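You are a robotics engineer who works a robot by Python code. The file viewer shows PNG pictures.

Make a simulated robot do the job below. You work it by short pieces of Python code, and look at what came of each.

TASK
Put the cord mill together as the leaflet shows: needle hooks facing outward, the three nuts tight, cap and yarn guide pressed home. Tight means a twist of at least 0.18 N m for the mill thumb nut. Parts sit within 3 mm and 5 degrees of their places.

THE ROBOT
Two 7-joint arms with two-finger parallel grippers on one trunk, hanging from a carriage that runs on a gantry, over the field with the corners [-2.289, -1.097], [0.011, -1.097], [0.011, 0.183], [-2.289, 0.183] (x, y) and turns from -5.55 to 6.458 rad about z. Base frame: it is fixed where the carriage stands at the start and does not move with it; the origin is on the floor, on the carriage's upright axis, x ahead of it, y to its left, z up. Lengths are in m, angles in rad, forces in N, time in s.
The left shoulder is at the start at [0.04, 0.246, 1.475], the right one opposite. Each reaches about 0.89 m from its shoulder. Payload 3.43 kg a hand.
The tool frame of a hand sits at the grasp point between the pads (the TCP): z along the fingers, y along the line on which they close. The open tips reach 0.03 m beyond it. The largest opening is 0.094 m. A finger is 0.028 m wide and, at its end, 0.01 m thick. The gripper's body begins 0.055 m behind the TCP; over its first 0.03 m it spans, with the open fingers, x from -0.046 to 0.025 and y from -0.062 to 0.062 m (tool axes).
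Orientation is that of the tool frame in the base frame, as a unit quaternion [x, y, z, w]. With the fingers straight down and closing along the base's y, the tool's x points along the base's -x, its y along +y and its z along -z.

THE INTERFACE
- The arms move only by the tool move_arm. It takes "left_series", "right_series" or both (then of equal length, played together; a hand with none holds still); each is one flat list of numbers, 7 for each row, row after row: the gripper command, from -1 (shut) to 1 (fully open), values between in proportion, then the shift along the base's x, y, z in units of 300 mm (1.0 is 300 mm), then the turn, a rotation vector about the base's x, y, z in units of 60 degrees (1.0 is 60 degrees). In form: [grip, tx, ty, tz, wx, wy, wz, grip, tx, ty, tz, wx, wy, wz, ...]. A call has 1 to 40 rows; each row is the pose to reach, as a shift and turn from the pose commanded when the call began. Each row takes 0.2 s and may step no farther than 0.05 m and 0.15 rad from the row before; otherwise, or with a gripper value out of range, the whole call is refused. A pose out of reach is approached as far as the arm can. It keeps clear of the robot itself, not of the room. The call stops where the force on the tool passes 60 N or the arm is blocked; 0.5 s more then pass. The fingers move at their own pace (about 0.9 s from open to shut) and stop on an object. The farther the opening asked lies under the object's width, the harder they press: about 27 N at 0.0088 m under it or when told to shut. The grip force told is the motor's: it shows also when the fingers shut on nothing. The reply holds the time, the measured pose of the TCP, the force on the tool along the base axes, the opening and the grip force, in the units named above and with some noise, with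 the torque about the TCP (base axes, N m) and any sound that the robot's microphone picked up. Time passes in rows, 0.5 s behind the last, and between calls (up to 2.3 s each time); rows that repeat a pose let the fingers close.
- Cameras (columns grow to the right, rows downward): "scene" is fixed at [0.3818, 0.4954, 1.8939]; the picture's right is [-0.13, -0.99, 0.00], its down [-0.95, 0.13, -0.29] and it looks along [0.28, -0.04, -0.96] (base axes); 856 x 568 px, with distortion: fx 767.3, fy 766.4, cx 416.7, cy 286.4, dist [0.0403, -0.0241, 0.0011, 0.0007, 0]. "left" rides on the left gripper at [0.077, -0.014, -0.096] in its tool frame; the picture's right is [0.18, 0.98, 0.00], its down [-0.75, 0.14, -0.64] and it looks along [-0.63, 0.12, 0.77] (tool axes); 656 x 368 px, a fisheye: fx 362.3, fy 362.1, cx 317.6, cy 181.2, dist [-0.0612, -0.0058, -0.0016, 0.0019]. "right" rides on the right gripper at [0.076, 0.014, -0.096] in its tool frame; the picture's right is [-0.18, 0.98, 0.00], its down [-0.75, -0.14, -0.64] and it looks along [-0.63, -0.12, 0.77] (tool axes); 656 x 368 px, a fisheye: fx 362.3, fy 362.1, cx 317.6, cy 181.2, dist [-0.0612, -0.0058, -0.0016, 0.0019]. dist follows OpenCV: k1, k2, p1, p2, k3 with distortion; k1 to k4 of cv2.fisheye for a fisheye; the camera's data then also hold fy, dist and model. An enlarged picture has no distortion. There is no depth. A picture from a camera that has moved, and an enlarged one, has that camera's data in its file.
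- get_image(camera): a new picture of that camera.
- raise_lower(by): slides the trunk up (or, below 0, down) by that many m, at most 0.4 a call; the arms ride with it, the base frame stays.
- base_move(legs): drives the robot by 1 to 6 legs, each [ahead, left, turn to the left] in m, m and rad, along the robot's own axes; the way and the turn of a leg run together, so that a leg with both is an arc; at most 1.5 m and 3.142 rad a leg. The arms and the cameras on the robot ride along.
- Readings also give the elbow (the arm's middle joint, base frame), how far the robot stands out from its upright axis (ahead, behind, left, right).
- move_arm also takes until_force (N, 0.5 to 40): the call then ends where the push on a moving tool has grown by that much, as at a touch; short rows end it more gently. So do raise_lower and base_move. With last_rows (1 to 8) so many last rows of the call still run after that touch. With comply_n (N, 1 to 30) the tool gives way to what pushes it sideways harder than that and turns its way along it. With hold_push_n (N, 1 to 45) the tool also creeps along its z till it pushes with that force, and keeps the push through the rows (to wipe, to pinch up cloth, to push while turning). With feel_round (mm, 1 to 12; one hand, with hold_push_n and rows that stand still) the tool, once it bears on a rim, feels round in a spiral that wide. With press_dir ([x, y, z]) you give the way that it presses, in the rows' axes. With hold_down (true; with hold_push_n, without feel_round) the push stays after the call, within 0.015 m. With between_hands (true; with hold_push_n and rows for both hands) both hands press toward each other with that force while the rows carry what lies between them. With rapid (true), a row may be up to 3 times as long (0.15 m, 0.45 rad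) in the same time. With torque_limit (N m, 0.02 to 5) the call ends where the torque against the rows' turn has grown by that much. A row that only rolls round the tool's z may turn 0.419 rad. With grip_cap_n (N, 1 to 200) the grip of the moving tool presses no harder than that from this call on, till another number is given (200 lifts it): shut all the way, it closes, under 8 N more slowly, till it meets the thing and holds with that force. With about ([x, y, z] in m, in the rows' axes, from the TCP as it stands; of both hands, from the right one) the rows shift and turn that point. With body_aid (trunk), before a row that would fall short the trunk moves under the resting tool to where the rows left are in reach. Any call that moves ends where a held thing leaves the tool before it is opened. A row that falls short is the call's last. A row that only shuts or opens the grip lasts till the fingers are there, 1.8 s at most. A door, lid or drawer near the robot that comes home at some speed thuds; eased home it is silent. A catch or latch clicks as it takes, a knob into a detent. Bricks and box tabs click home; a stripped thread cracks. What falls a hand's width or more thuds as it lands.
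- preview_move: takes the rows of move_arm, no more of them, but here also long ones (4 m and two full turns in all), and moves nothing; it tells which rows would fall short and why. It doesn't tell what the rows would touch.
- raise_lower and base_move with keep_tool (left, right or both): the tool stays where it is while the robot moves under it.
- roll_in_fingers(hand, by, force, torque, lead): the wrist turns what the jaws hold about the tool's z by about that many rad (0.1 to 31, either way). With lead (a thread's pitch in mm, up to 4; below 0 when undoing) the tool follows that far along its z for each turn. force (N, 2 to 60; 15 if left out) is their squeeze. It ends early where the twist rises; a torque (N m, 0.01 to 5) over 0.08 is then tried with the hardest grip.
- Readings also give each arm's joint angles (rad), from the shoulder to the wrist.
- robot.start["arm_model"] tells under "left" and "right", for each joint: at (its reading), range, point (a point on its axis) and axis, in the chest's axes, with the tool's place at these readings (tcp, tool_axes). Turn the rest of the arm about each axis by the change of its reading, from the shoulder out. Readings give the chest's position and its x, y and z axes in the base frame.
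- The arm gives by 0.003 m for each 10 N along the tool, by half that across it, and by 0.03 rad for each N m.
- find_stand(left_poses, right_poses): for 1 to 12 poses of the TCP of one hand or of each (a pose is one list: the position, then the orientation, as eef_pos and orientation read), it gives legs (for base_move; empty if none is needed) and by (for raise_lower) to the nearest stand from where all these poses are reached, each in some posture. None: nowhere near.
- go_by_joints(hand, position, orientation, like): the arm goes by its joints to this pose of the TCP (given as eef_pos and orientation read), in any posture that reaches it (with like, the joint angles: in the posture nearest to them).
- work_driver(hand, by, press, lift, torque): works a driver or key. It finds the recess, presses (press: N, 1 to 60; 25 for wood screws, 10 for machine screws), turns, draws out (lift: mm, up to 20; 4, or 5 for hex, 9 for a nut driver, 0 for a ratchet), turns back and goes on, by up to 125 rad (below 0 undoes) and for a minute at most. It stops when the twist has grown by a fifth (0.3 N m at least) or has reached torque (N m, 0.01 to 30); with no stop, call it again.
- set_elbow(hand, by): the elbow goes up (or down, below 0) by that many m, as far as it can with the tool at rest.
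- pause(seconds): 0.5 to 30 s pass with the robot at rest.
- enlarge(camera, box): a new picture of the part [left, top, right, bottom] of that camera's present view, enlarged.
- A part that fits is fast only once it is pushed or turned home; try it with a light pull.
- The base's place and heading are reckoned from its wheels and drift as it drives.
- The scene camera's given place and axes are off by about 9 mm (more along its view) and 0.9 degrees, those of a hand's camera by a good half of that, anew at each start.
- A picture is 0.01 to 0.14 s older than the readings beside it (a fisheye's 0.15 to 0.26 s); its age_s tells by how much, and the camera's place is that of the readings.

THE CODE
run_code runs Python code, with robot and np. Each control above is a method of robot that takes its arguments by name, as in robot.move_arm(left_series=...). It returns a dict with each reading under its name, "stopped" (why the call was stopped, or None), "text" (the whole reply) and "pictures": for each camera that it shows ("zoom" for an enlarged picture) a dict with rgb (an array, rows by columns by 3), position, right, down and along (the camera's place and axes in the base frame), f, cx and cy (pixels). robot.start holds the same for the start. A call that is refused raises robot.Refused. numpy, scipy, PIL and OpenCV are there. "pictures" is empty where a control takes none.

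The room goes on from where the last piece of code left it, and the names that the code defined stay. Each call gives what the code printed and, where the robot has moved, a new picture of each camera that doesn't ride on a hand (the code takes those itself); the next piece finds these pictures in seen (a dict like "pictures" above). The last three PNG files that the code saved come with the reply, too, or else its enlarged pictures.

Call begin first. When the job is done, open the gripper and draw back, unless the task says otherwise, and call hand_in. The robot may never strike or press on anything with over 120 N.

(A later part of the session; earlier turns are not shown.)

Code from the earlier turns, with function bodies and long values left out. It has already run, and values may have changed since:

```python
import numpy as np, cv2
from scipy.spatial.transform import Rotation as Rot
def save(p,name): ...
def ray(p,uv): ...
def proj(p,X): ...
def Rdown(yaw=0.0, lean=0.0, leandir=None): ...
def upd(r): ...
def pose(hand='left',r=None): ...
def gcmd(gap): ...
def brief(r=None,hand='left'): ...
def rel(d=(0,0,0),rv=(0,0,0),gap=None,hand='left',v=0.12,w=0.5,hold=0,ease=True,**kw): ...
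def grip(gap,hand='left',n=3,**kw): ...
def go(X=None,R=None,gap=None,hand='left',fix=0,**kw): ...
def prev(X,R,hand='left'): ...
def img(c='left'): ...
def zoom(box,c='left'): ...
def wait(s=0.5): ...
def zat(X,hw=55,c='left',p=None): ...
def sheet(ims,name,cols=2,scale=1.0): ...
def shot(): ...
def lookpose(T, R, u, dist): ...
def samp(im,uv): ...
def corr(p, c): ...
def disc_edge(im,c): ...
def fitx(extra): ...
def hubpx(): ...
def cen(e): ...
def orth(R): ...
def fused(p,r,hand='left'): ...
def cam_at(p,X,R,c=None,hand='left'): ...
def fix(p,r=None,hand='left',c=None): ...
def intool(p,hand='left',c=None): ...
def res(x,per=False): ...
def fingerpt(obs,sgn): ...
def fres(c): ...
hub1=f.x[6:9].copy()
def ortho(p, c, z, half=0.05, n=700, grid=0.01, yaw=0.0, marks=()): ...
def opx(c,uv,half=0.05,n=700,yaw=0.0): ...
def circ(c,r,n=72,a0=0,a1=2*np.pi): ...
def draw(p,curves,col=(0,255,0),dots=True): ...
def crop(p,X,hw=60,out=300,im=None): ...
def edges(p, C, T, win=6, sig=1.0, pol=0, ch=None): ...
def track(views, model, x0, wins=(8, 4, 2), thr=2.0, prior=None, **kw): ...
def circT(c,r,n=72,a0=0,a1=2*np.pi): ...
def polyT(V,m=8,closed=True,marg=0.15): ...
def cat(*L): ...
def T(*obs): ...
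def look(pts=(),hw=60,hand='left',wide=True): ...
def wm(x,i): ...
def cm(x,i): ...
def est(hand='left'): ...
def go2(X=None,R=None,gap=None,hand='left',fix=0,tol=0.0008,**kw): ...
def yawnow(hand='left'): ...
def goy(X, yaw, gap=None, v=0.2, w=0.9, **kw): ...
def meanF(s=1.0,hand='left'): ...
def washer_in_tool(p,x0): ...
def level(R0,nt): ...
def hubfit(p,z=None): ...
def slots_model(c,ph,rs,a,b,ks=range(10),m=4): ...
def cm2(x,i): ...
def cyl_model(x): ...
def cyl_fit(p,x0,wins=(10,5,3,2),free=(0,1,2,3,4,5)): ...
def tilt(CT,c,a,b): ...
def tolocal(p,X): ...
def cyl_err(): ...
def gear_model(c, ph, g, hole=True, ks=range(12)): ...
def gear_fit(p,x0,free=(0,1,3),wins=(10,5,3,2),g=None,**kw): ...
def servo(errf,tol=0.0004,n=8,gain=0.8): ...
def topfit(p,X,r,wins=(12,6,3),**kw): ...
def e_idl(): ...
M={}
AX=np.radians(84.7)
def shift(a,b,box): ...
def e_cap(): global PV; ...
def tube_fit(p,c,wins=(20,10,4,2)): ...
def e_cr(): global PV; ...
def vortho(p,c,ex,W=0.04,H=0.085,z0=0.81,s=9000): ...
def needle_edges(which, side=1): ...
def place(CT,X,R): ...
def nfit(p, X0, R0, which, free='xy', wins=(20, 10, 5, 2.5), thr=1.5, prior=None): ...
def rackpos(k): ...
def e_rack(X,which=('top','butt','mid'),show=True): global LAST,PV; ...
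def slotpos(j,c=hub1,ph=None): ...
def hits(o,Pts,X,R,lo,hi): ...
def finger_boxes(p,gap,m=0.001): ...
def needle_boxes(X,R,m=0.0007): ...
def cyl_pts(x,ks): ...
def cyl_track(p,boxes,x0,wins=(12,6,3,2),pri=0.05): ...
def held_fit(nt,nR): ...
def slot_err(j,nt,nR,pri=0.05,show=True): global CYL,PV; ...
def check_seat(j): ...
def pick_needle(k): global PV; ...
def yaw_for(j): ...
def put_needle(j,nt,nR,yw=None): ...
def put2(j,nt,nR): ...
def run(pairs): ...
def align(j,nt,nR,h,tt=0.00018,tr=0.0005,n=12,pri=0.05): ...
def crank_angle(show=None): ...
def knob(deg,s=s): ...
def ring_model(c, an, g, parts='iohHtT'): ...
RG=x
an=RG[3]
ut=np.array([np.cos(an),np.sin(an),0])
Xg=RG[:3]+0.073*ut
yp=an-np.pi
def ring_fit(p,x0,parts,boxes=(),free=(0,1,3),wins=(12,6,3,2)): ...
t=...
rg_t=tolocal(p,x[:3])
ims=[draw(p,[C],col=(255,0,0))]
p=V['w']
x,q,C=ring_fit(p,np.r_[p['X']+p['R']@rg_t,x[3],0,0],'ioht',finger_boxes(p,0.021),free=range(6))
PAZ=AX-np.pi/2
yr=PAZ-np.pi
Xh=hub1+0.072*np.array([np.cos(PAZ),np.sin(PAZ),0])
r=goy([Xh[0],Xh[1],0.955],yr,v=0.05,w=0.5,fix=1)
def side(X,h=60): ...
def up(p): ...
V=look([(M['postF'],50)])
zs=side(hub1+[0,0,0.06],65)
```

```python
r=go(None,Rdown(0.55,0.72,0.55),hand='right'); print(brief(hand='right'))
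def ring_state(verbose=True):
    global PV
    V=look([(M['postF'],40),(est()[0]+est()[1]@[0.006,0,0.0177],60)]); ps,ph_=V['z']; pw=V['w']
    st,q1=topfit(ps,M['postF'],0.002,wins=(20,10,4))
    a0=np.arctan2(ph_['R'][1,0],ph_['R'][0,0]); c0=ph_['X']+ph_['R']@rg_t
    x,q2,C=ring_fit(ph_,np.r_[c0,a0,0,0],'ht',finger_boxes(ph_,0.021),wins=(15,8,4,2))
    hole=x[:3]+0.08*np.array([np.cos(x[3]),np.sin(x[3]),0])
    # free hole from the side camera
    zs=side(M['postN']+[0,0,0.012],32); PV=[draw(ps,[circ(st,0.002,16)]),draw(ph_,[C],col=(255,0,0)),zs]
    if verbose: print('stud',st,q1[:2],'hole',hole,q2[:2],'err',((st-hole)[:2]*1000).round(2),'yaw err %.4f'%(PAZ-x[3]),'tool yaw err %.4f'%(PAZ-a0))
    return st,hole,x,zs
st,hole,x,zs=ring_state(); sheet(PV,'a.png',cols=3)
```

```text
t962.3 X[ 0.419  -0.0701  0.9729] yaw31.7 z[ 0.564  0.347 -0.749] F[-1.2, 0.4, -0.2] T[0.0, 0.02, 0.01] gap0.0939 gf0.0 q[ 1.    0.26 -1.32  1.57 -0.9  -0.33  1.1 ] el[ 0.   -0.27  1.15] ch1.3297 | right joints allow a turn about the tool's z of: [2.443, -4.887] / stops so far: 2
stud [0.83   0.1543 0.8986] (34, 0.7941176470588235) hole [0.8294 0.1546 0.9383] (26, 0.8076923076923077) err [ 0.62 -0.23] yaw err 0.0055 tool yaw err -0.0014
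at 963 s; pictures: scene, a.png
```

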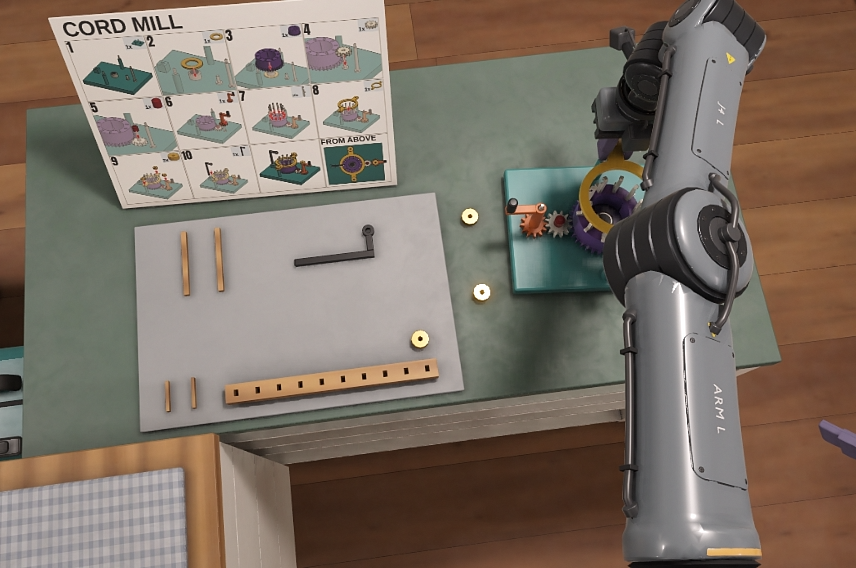

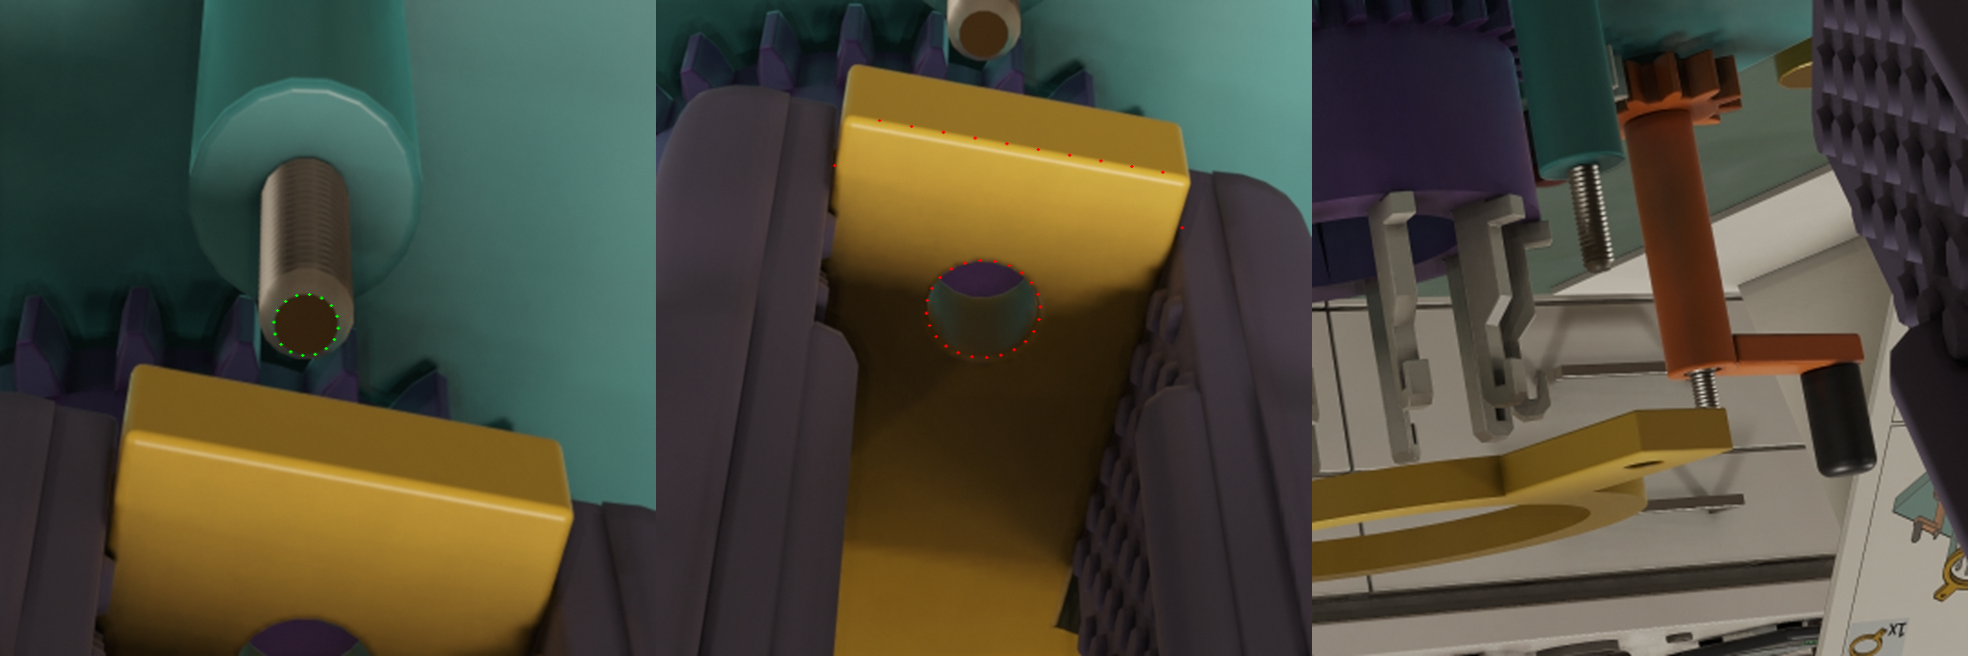

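```python
upz=np.array([np.cos(PAZ),np.sin(PAZ),0]); lat=np.array([-np.sin(PAZ),np.cos(PAZ),0])
def free_hole(zs,stud_px,hole_px,rad=0.0):
    z=dict(zs); u=proj(z,M['postN']); z['cx']+=stud_px[0]-u[0]; z['cy']+=stud_px[1]-u[1]
    d=ray(z,hole_px); t=((M['postN']+upz*rad-z['position'])@upz)/(d@upz); Xh=z['position']+d*t
    return (Xh-M['postN'])@lat,Xh[2],proj(z,M['postN']-[0,0,0.02]),proj(z,M['postN']+[0,0,0.04])
print(free_hole(zs,(288,266),(330,463),rad=-0.0006))
z3=side(M['postN']+[0,0,0.02],22); im=draw(z3,[np.array([M['postN']+[0,0,k*0.005] for k in range(-8,10)])]); save(im,'a.png')
```

```text
(np.float64(0.0018751950730934931), np.float64(0.9358947702591756), array([271.3117, 163.4426]), array([322.0687, 475.3678]))
at 963 s; pictures: a.png
```

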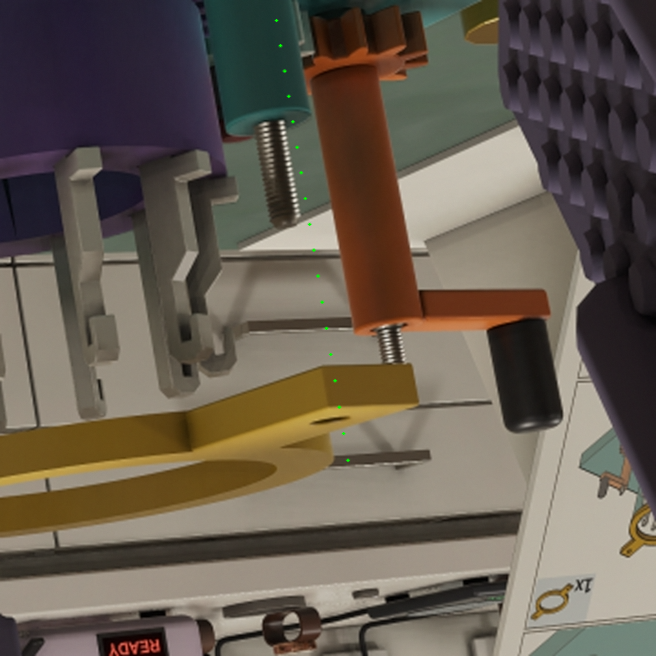

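```python
X0,R0=est(); rv=np.array([0,0,0.011])+lat*0.012   # raises the free end
print((Rot.from_rotvec(rv).apply(-0.16*upz)+0.16*upz)*1000)
d=np.r_[(st-hole)[:2],0]-np.cross(rv,hole-X0); r=rel(d,rv,hold=1); print(brief())
st,hole,x,zs=ring_state()
r=upd(robot.raise_lower(by=-(hole[2]-0.007-0.918))); print(brief())
zs=side(M['postN']+[0,0,0.01],22); zw=side(hub1+[0,0,0.06],50); sheet([zs,zw],'a.png')
```

```text
[-0.1415 -1.7544  1.9199]
t963.5 X[0.8222 0.1531 0.9557] yaw175.2 z[-0.008  0.    -1.   ] F[-0.2, 0.6, -0.4] T[-0.01, -0.02, -0.01] gap0.021 gf26.6 q[ 1.46  0.69 -2.07  0.41 -1.24  0.48 -0.99] el[0.55 0.24 1.29] ch1.3297 | left joints allow a turn about the tool's z of: [2.443, -4.014] / stops so far: 2
stud [0.8293 0.1531 0.8986] (36, 0.8611111111111112) hole [0.8305 0.1532 0.9389] (28, 0.8214285714285714) err [-1.11 -0.12] yaw err -0.0043 tool yaw err -0.0098
t964.9 X[0.8221 0.1529 0.9428] yaw175.2 z[-0.008  0.    -1.   ] F[-0.3, -0.3, -1.3] T[-0.04, -0.03, -0.01] gap0.021 gf27.1 q[ 1.47  0.7  -2.1   0.44 -1.22  0.5  -0.96] el[0.55 0.24 1.27] ch1.3168 | stops so far: 2
at 965 s; pictures: scene, a.png
```

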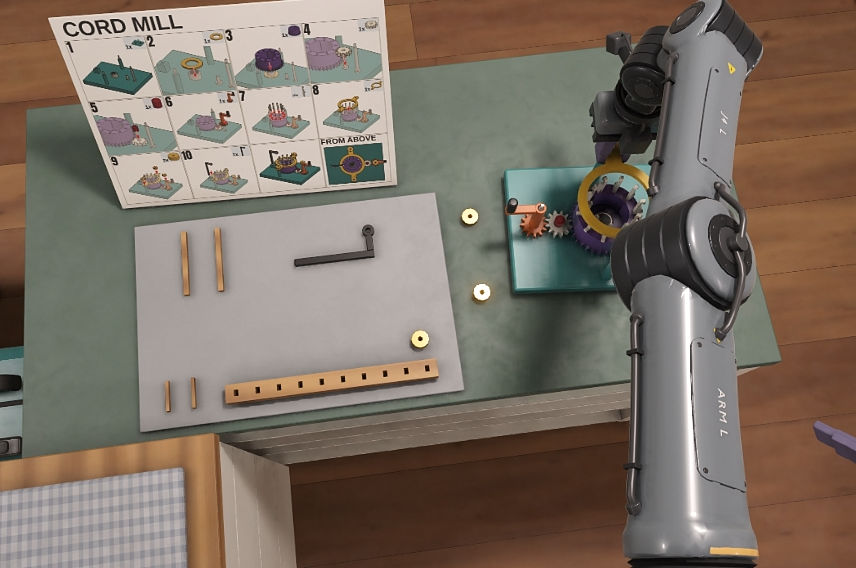

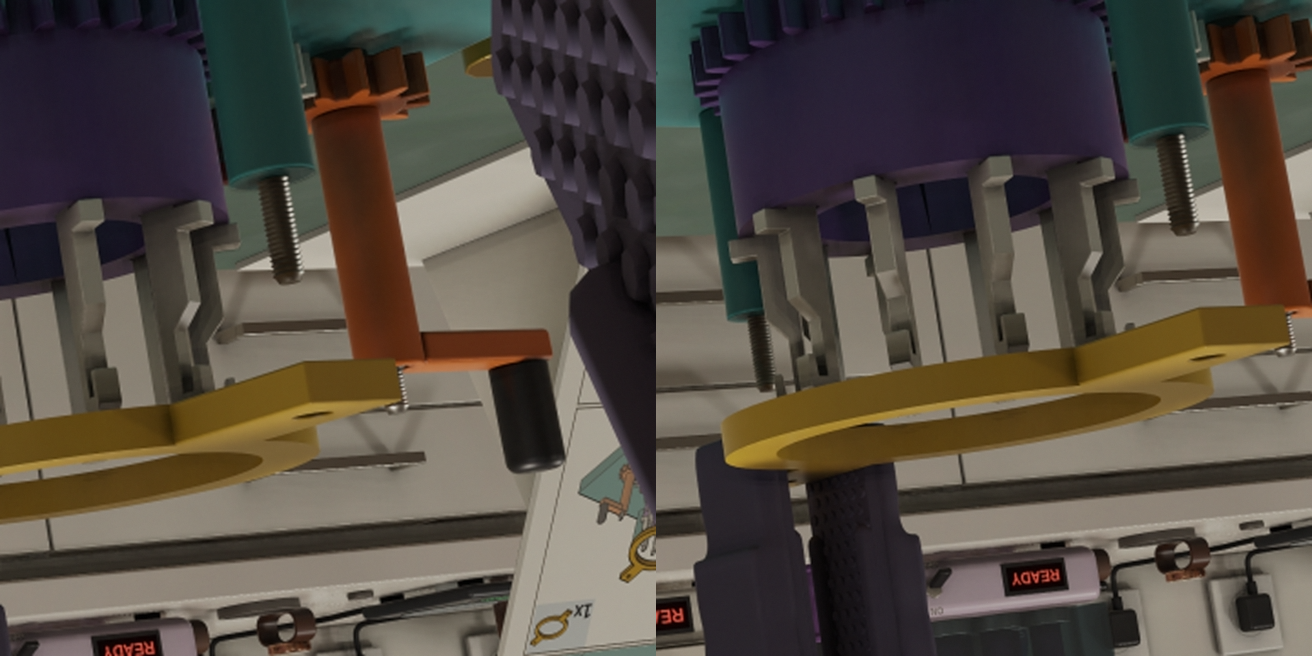

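```python
r=rel(-upz*0.0008-lat*0.0002,hold=1); print(brief())
st,hole,x,zs=ring_state()
r=upd(robot.raise_lower(by=-(hole[2]-0.007-0.9015),until_force=2.5)); print(brief())
zs=side(M['postN']+[0,0,0.0],20); V=look([(M['postF'],45)]); 
sheet([zs,V['z'][0],V['w']],'a.png',cols=3); print(est())
```

```text
t965.4 X[0.8209 0.1537 0.9415] yaw175.2 z[-0.008  0.    -1.   ] F[0.5, 1.0, -0.7] T[-0.01, -0.05, 0.0] gap0.021 gf26.9 q[ 1.47  0.71 -2.08  0.47 -1.23  0.47 -0.96] el[0.55 0.24 1.28] ch1.3168 | left joints allow a turn about the tool's z of: [2.443, -4.014] / stops so far: 2
stud [0.8284 0.153  0.8986] (11, 0.36363636363636365) hole [0.8291 0.1536 0.9248] (22, 0.6363636363636364) err [-0.67 -0.67] yaw err -0.0527 tool yaw err -0.0099
t967.6 X[0.8212 0.155  0.9254] yaw175.2 z[-0.008  0.    -1.   ] F[-0.1, -0.4, -0.2] T[-0.01, -0.07, -0.03] gap0.021 gf26.5 q[ 1.47  0.7  -2.09  0.45 -1.22  0.49 -0.95] el[0.55 0.24 1.26] ch1.3022 | stops so far: 2
(array([0.8215, 0.1546, 0.9257]), array([[ 0.9965, -0.0827, -0.0076],
       [-0.0827, -0.9966,  0.0011],
       [-0.0076, -0.0005, -1.    ]]))
at 968 s; pictures: scene, a.png
```

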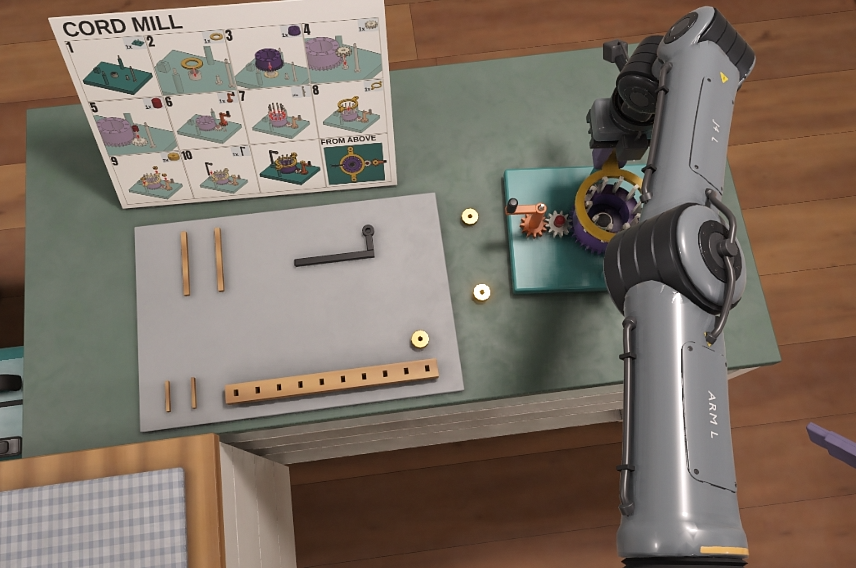

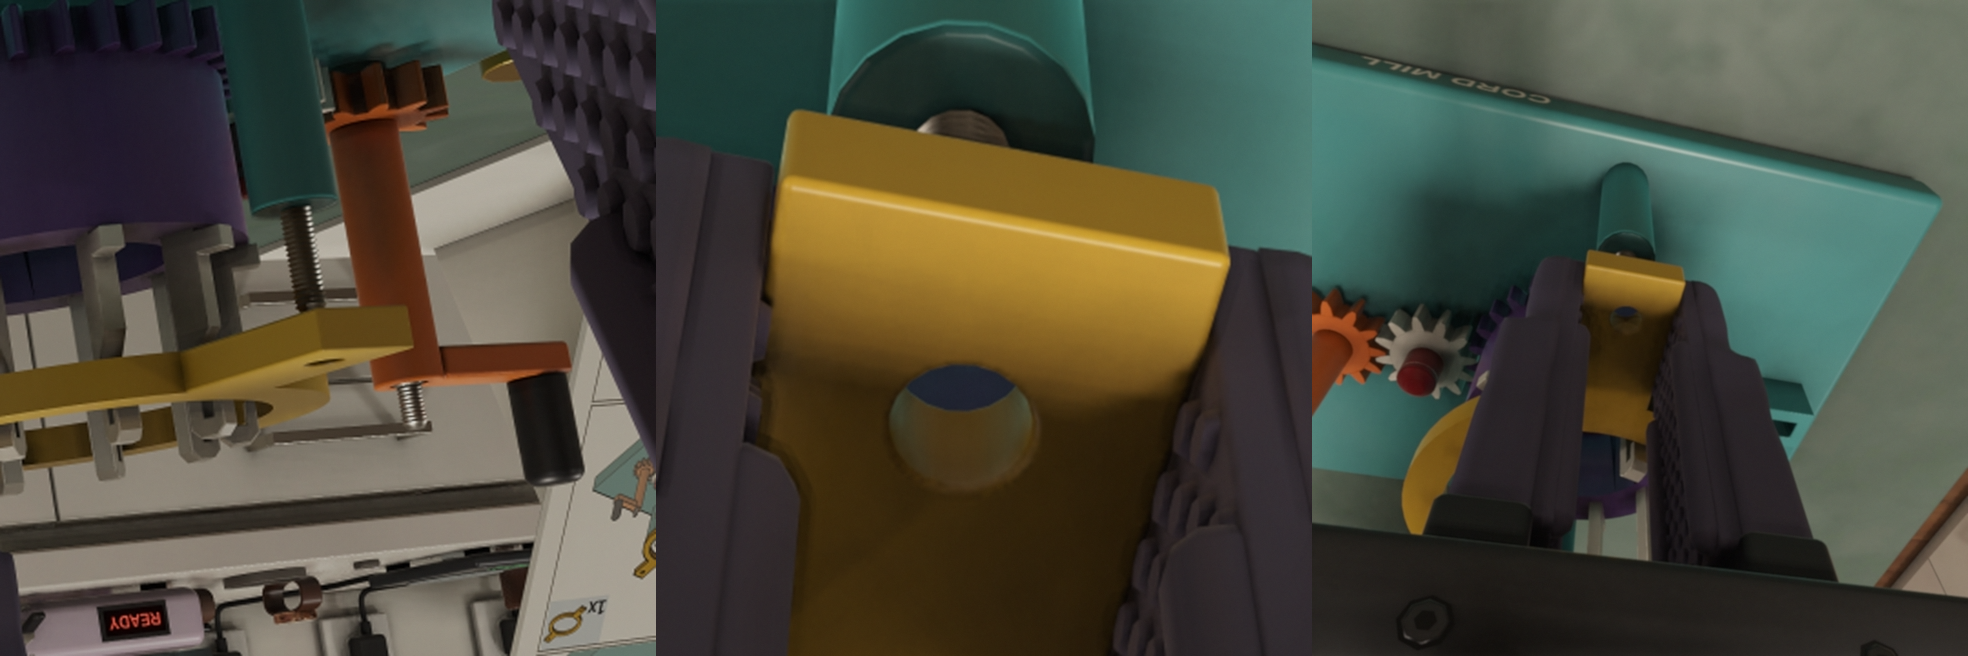

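```python
def held_err(p):
    c=np.r_[M['postF'][:2],0.8785]
    y,q=track([p],lambda y,i:circT([y[0],y[1],c[2]],0.0079,30,PAZ-1.1,PAZ+1.5),c[:2],wins=(20,10,5,3)); 
    h0=p['X']+p['R']@(rg_t+[0.08,0,0]); y2,q2=track([p],lambda y,i:cat(circT([y[0],y[1],h0[2]],0.0037,16,PAZ-1.0,PAZ+1.0),circT([y[0],y[1],h0[2]-0.0068],0.0037,12,PAZ+np.pi-0.8,PAZ+np.pi+0.8)),h0[:2],wins=(12,6,3))
    e=np.r_[y-y2,0]; print('post',y,q[:2],'hole',y2,q2[:2],h0,'err rad %.2f lat %.2f'%(e@upz*1000,e@lat*1000))
    return e,draw(p,[circ([*y,c[2]],0.0079,40),circ([*y2,h0[2]],0.0037,24),circ([*y2,h0[2]-0.0068],0.0037,24)])
e,im=held_err(V['z'][0]); save(im,'a.png')
```

```text
post [0.8296 0.1543] (30, 0.9333333333333333) hole [0.8294 0.1544] (17, 0.9411764705882353) [0.8295 0.1536 0.908 ] err rad 0.19 lat -0.08
at 968 s; pictures: a.png
```

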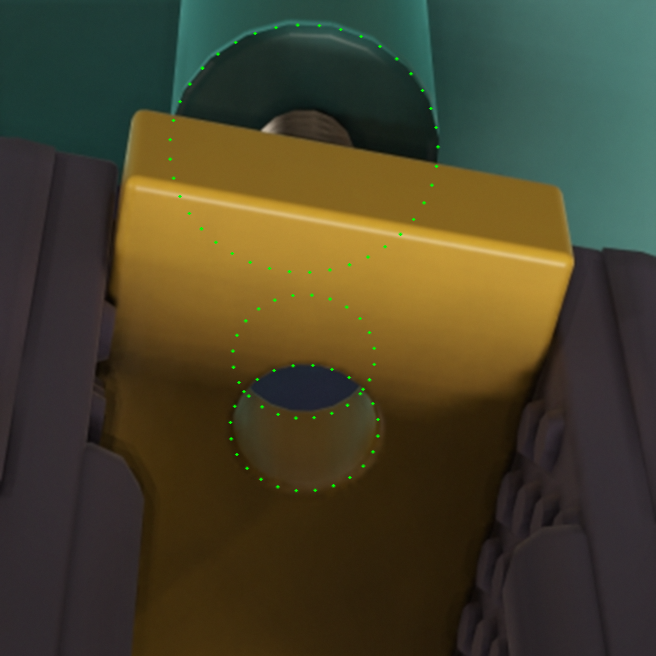

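```python
X0,R0=est(); hole=X0+R0@(rg_t+[0.08,0,0]); rv=np.array([0,0,0.009]); r=rel(-np.cross(rv,hole-X0),rv,hold=1); print(brief())
V=look([(M['postF'],45)]); e,im=held_err(V['z'][0]); zs=side(M['postN']+[0,0,0.0],20)
sheet([cv2.resize(zs['rgb'][150:450,180:480],(656,656),interpolation=cv2.INTER_CUBIC),im],'a.png')
```

```text
t968.6 X[0.821  0.1548 0.9255] yaw175.8 z[-0.008  0.    -1.   ] F[-0.8, -0.1, 0.1] T[0.02, -0.02, 0.0] gap0.021 gf26.6 q[ 1.47  0.7  -2.08  0.46 -1.22  0.48 -0.94] el[0.55 0.24 1.26] ch1.3022 | left joints allow a turn about the tool's z of: [2.443, -4.014] / stops so far: 2
post [0.8286 0.1547] (30, 0.8666666666666667) hole [0.8284 0.1547] (17, 0.9411764705882353) [0.8285 0.1539 0.9081] err rad 0.16 lat -0.03
at 969 s; pictures: scene, a.png
```

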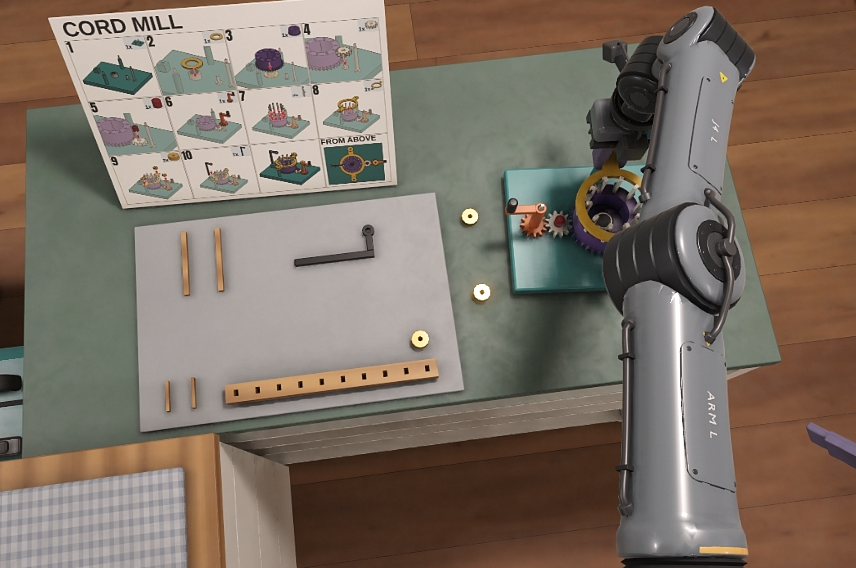

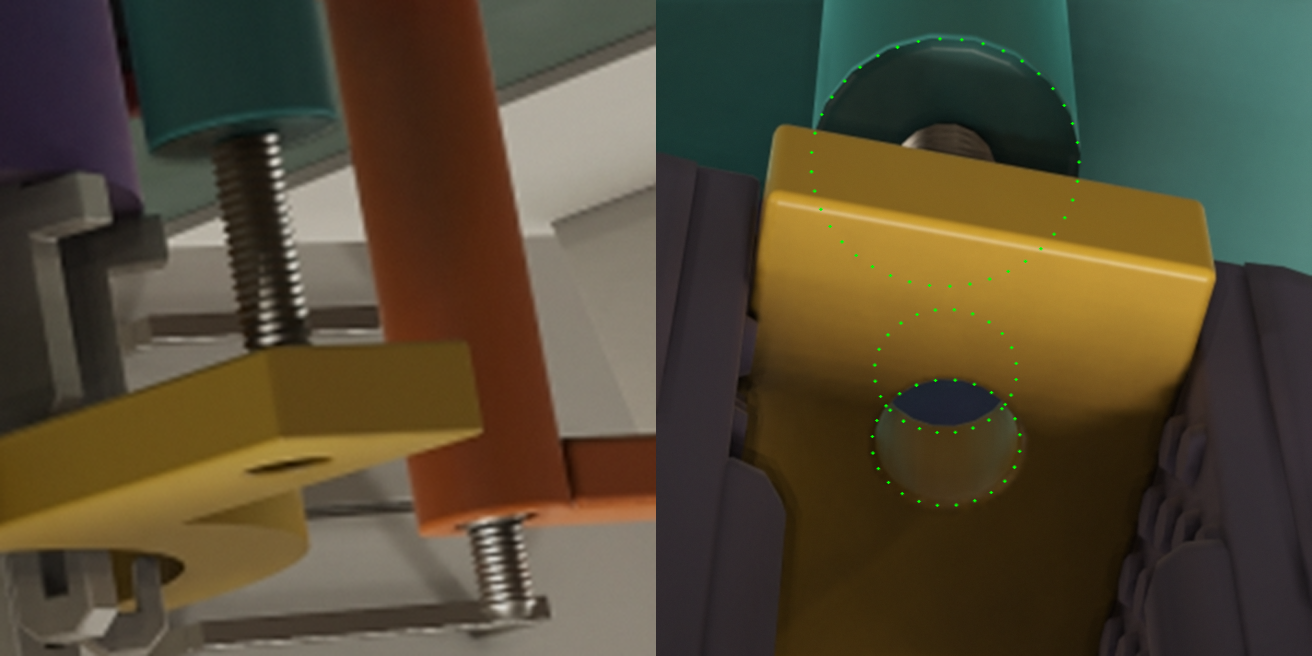

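```python
r=upd(robot.raise_lower(by=-0.009,until_force=3)); print(brief()); print(meanF())
zs=side(M['postN']+[0,0,0.0],20); V=look([(M['postF'],45)],wide=False)
sheet([cv2.resize(zs['rgb'][150:450,180:480],(656,656),interpolation=cv2.INTER_CUBIC),V['z'][0]],'a.png')
```

```text
t970.0 X[0.8219 0.1529 0.9251] yaw175.8 z[-0.006  0.002 -1.   ] F[0.7, 0.2, -0.8] T[0.0, -0.02, 0.01] gap0.021 gf26.7 q[ 1.47  0.7  -2.07  0.44 -1.23  0.48 -0.96] el[0.55 0.24 1.25] ch1.3 STOP:the force on the tool changed by as much as was asked; the commanded pose is now the measured one | stops so far: 2 / stopped: the force on the tool changed by as much as was asked; the commanded pose is now the measured one
(array([-0.2,  0.5,  0.1]), array([-0.02, -0.02,  0.02]))
at 972 s; pictures: scene, a.png
```

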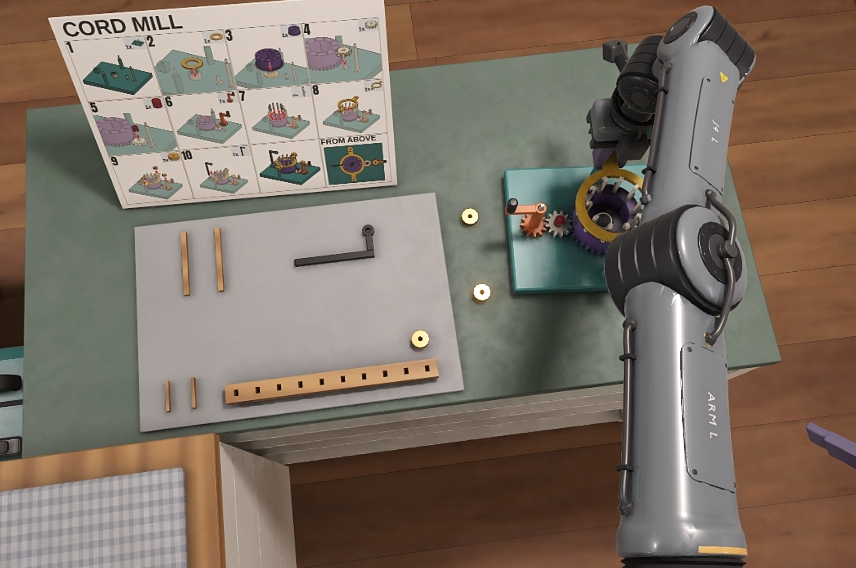

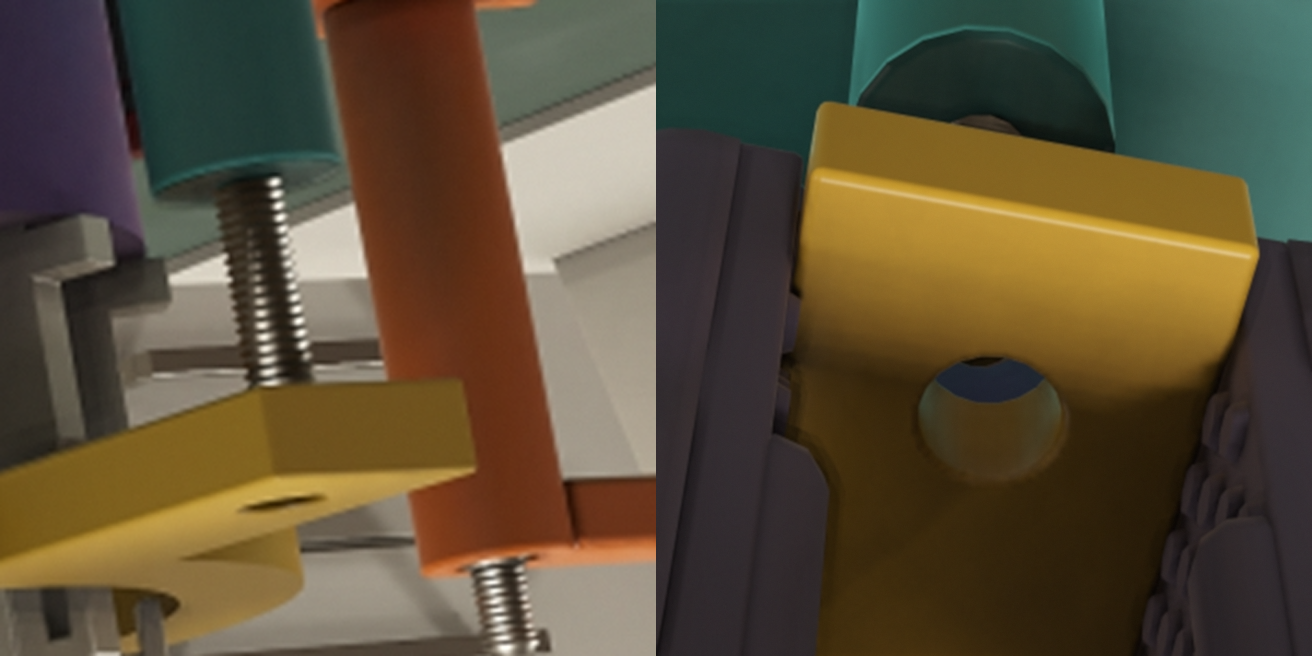

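```python
e,im=held_err(V['z'][0])
X0,R0=est(); hole=X0+R0@(rg_t+[0.08,0,0]); rv=np.array([0,0,-0.004]); r=rel(e*0.8-np.cross(rv,hole-X0),rv,hold=1)
for i in range(5):
    V=look([(M['postF'],45)],wide=False); e,im=held_err(V['z'][0])
    if np.linalg.norm(e)<0.0005: break
    r=rel(e*0.7,hold=1)
zs=side(M['postN']+[0,0,0.0],20); print(brief())
sheet([cv2.resize(zs['rgb'][150:450,180:480],(656,656),interpolation=cv2.INTER_CUBIC),im],'a.png')
```

```text
post [0.8294 0.1532] (29, 0.8620689655172413) hole [0.8297 0.1528] (16, 0.9375) [0.8298 0.152  0.9074] err rad -0.41 lat 0.33
post [0.8295 0.1535] (27, 0.9259259259259259) hole [0.8282 0.1533] (16, 1.0) [0.8283 0.1525 0.908 ] err rad 1.24 lat 0.27
post [0.8295 0.1534] (25, 0.96) hole [0.8284 0.1532] (16, 1.0) [0.8285 0.1524 0.9079] err rad 1.11 lat 0.34
post [0.8299 0.1529] (27, 0.9629629629629629) hole [0.829  0.1527] (16, 1.0) [0.8291 0.1519 0.908 ] err rad 0.90 lat 0.26
post [0.8298 0.1546] (29, 0.8620689655172413) hole [0.8301 0.1554] (17, 1.0) [0.8302 0.1547 0.9069] err rad -0.24 lat -0.85
post [0.8299 0.1537] (29, 0.896551724137931) hole [0.83   0.1534] (16, 0.9375) [0.8301 0.1526 0.9066] err rad -0.14 lat 0.33
t977.2 X[0.8217 0.1531 0.924 ] yaw175.8 z[-0.008  0.    -1.   ] F[1.1, -0.3, 0.6] T[0.0, -0.02, 0.02] gap0.021 gf27.1 q[ 1.46  0.69 -2.08  0.43 -1.24  0.48 -0.96] el[0.55 0.24 1.25] ch1.3 | stops so far: 2
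at 977 s; pictures: scene, a.png
```

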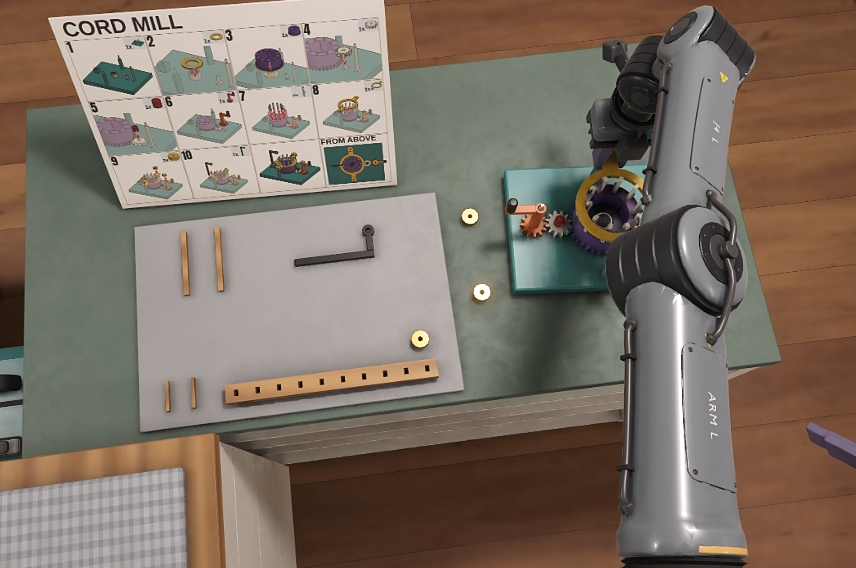

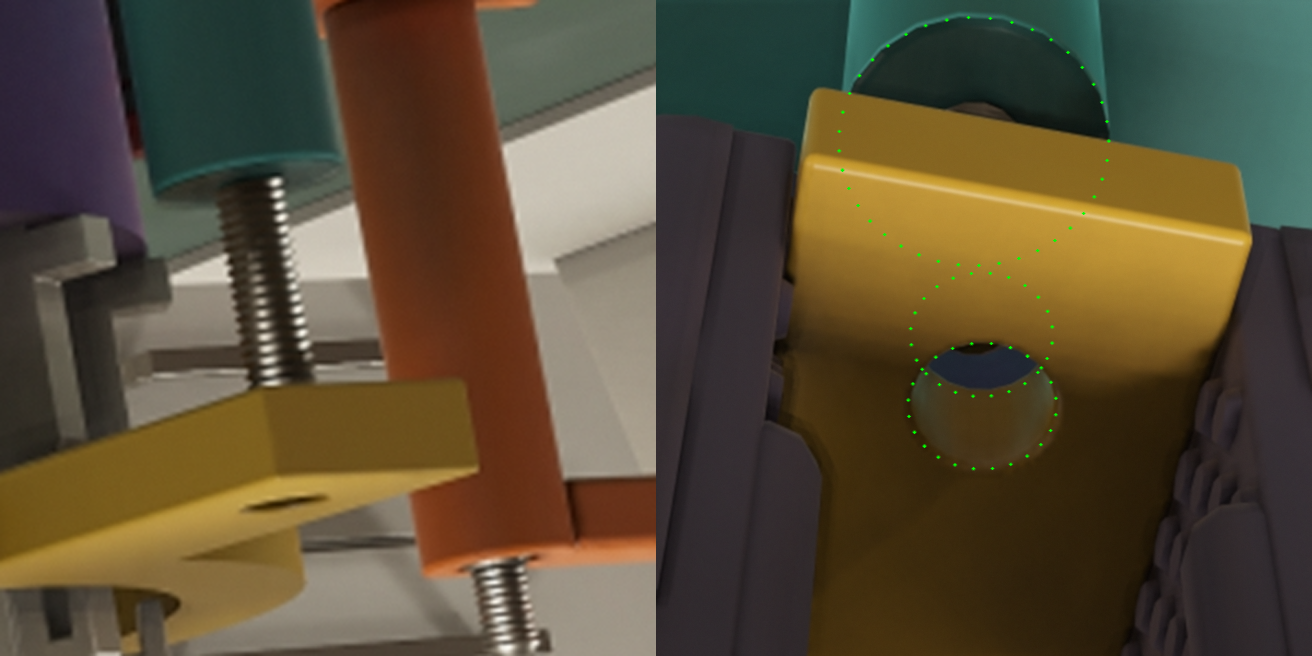

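```python
r=upd(robot.raise_lower(by=0.0015))
X0,R0=est(); hole=X0+R0@(rg_t+[0.08,0,0]); rv=np.array([0,0,-0.004]); r=rel(-np.cross(rv,hole-X0),rv,hold=1); print(brief())
V=look([(M['postF'],45)],wide=False); e,im=held_err(V['z'][0])
zs=side(M['postN']+[0,0,0.0],20)
sheet([cv2.resize(zs['rgb'][150:450,180:480],(656,656),interpolation=cv2.INTER_CUBIC),im],'a.png')
```

```text
t978.3 X[0.8213 0.153  0.9258] yaw175.3 z[-0.008  0.002 -1.   ] F[0.7, 0.4, -1.1] T[-0.02, -0.04, 0.0] gap0.021 gf27.3 q[ 1.47  0.7  -2.07  0.44 -1.24  0.47 -0.97] el[0.55 0.24 1.25] ch1.3 | left joints allow a turn about the tool's z of: [2.443, -4.014] / stops so far: 2
post [0.8292 0.1542] (30, 0.8666666666666667) hole [0.8299 0.1535] (14, 0.2857142857142857) [0.8299 0.1531 0.9086] err rad -0.78 lat 0.60
at 979 s; pictures: scene, a.png
```

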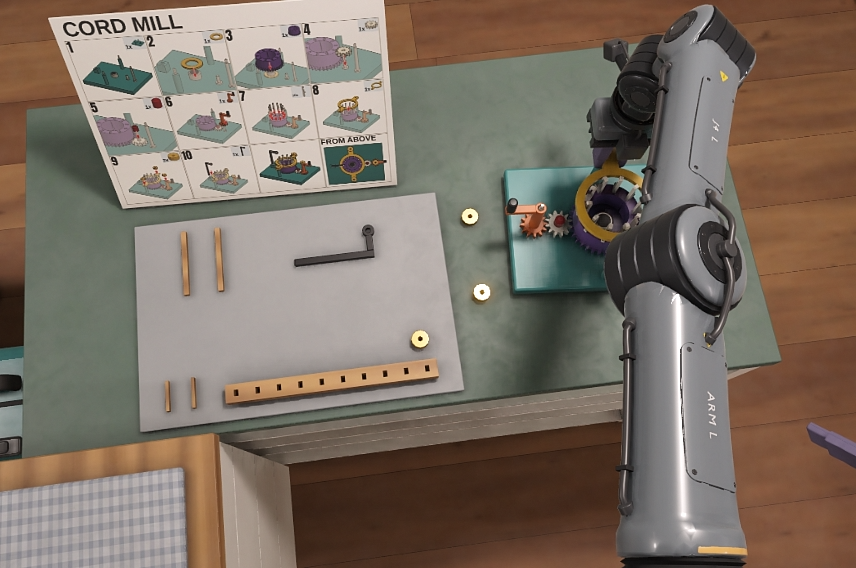

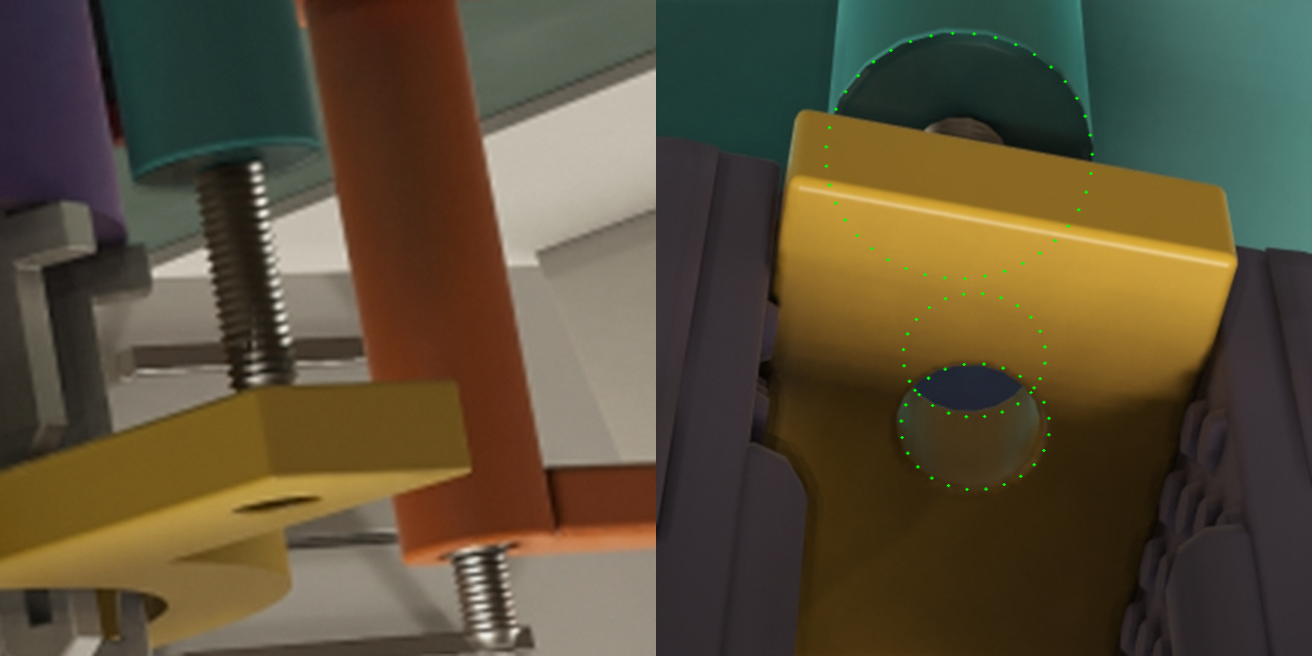

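```python
for i in range(4):
    r=rel(e*np.array([0.7,0.4,0]),hold=1)
    V=look([(M['postF'],45)],wide=False); e,im=held_err(V['z'][0])
    if np.linalg.norm(e)<0.0006: break
r=upd(robot.raise_lower(by=-0.010,until_force=5)); print(brief()); print(meanF())
zs=side(M['postN']+[0,0,0.0],20); V=look([(M['postF'],45)],wide=False)
sheet([cv2.resize(zs['rgb'][150:450,180:480],(656,656),interpolation=cv2.INTER_CUBIC),V['z'][0]],'a.png')
```

```text
post [0.8292 0.1542] (30, 0.9333333333333333) hole [0.83   0.1535] (13, 0.46153846153846156) [0.8298 0.1531 0.9085] err rad -0.90 lat 0.63
post [0.8286 0.1534] (30, 0.9) hole [0.8285 0.1532] (16, 1.0) [0.8286 0.1525 0.9089] err rad 0.05 lat 0.18
t982.6 X[0.8222 0.1539 0.9163] yaw175.2 z[-0.008  0.002 -1.   ] F[0.4, 0.0, -1.1] T[0.03, -0.02, -0.02] gap0.021 gf26.9 q[ 1.46  0.7  -2.09  0.44 -1.22  0.49 -0.96] el[0.55 0.24 1.25] ch1.2935 | stops so far: 2
(array([0.5, 0.9, 0.1]), array([ 0.02, -0.06, -0.07]))
at 984 s; pictures: scene, a.png
```

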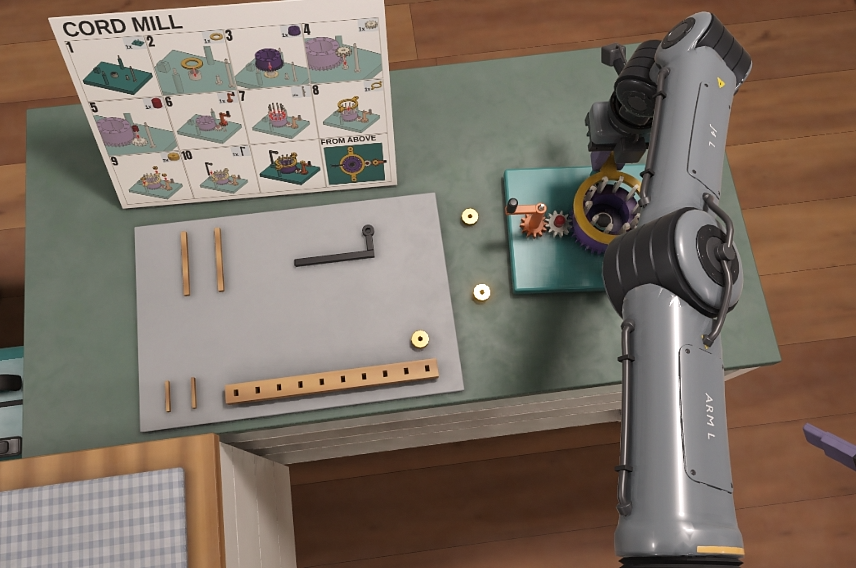

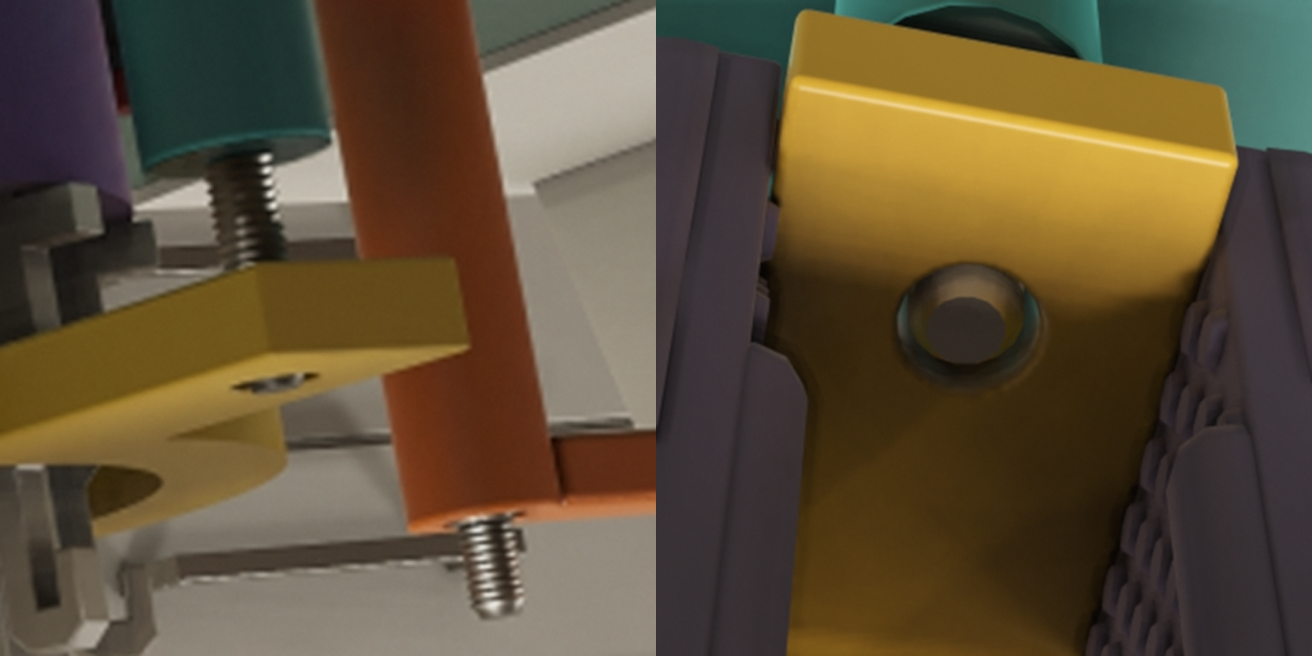

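```python
print(pose('left'))
r=robot.raise_lower(by=-0.014,until_force=5); upd(r)
print(r['text'])
print(est())
```

```text
(array([0.8222, 0.1538, 0.9163]), array([[ 0.9964, -0.0839, -0.0079],
       [-0.0839, -0.9965,  0.0023],
       [-0.0081, -0.0017, -1.    ]]))
clock: 985.6
left_eef_pos: [0.8211, 0.153, 0.907]
left_orientation: [0.999, -0.041, -0.002, -0.001]
left_force: [2.2, -0.2, 0.6]
left_wrist_torque: [0.01, -0.06, -0.05]
left_finger_gap: 0.021
left_gripper_force: 26.8
left_joint angles: [1.477, 0.71, -2.084, 0.471, -1.223, 0.469, -0.949]
left_elbow: [0.5524, 0.2438, 1.2391]
right_eef_pos: [0.4198, -0.0707, 0.9211]
right_orientation: [-0.256, 0.899, 0.096, 0.341]
right_force: [-0.4, -0.7, 0.2]
right_wrist_torque: [0.02, 0.0, 0.0]
right_finger_gap: 0.0939
right_gripper_force: 0.0
right_joint angles: [1.005, 0.257, -1.319, 1.569, -0.895, -0.323, 1.105]
right_elbow: [0.003, -0.2655, 1.1062]
trunk travel left (down, up): [-0.514, 0.267]
robot x, y, heading: [0.01, 0.1809, -0.842]
stands out: [0.628, 0.094, 0.679, 0.374]
chest position: [0.0104, 0.1801, 1.2797]
chest axes: [[0.6652, -0.7466, 0.0001], [0.7466, 0.6652, 0.0001], [-0.0001, 0.0, 1.0]]
stops so far: 2
stopped: the force on the tool changed by as much as was asked; the commanded pose is now the measured one
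(array([0.8217, 0.1538, 0.9068]), array([[ 0.9965, -0.0841, -0.0038],
       [-0.084 , -0.9965,  0.0026],
       [-0.004 , -0.0023, -1.    ]]))
at 986 s; pictures: scene
```

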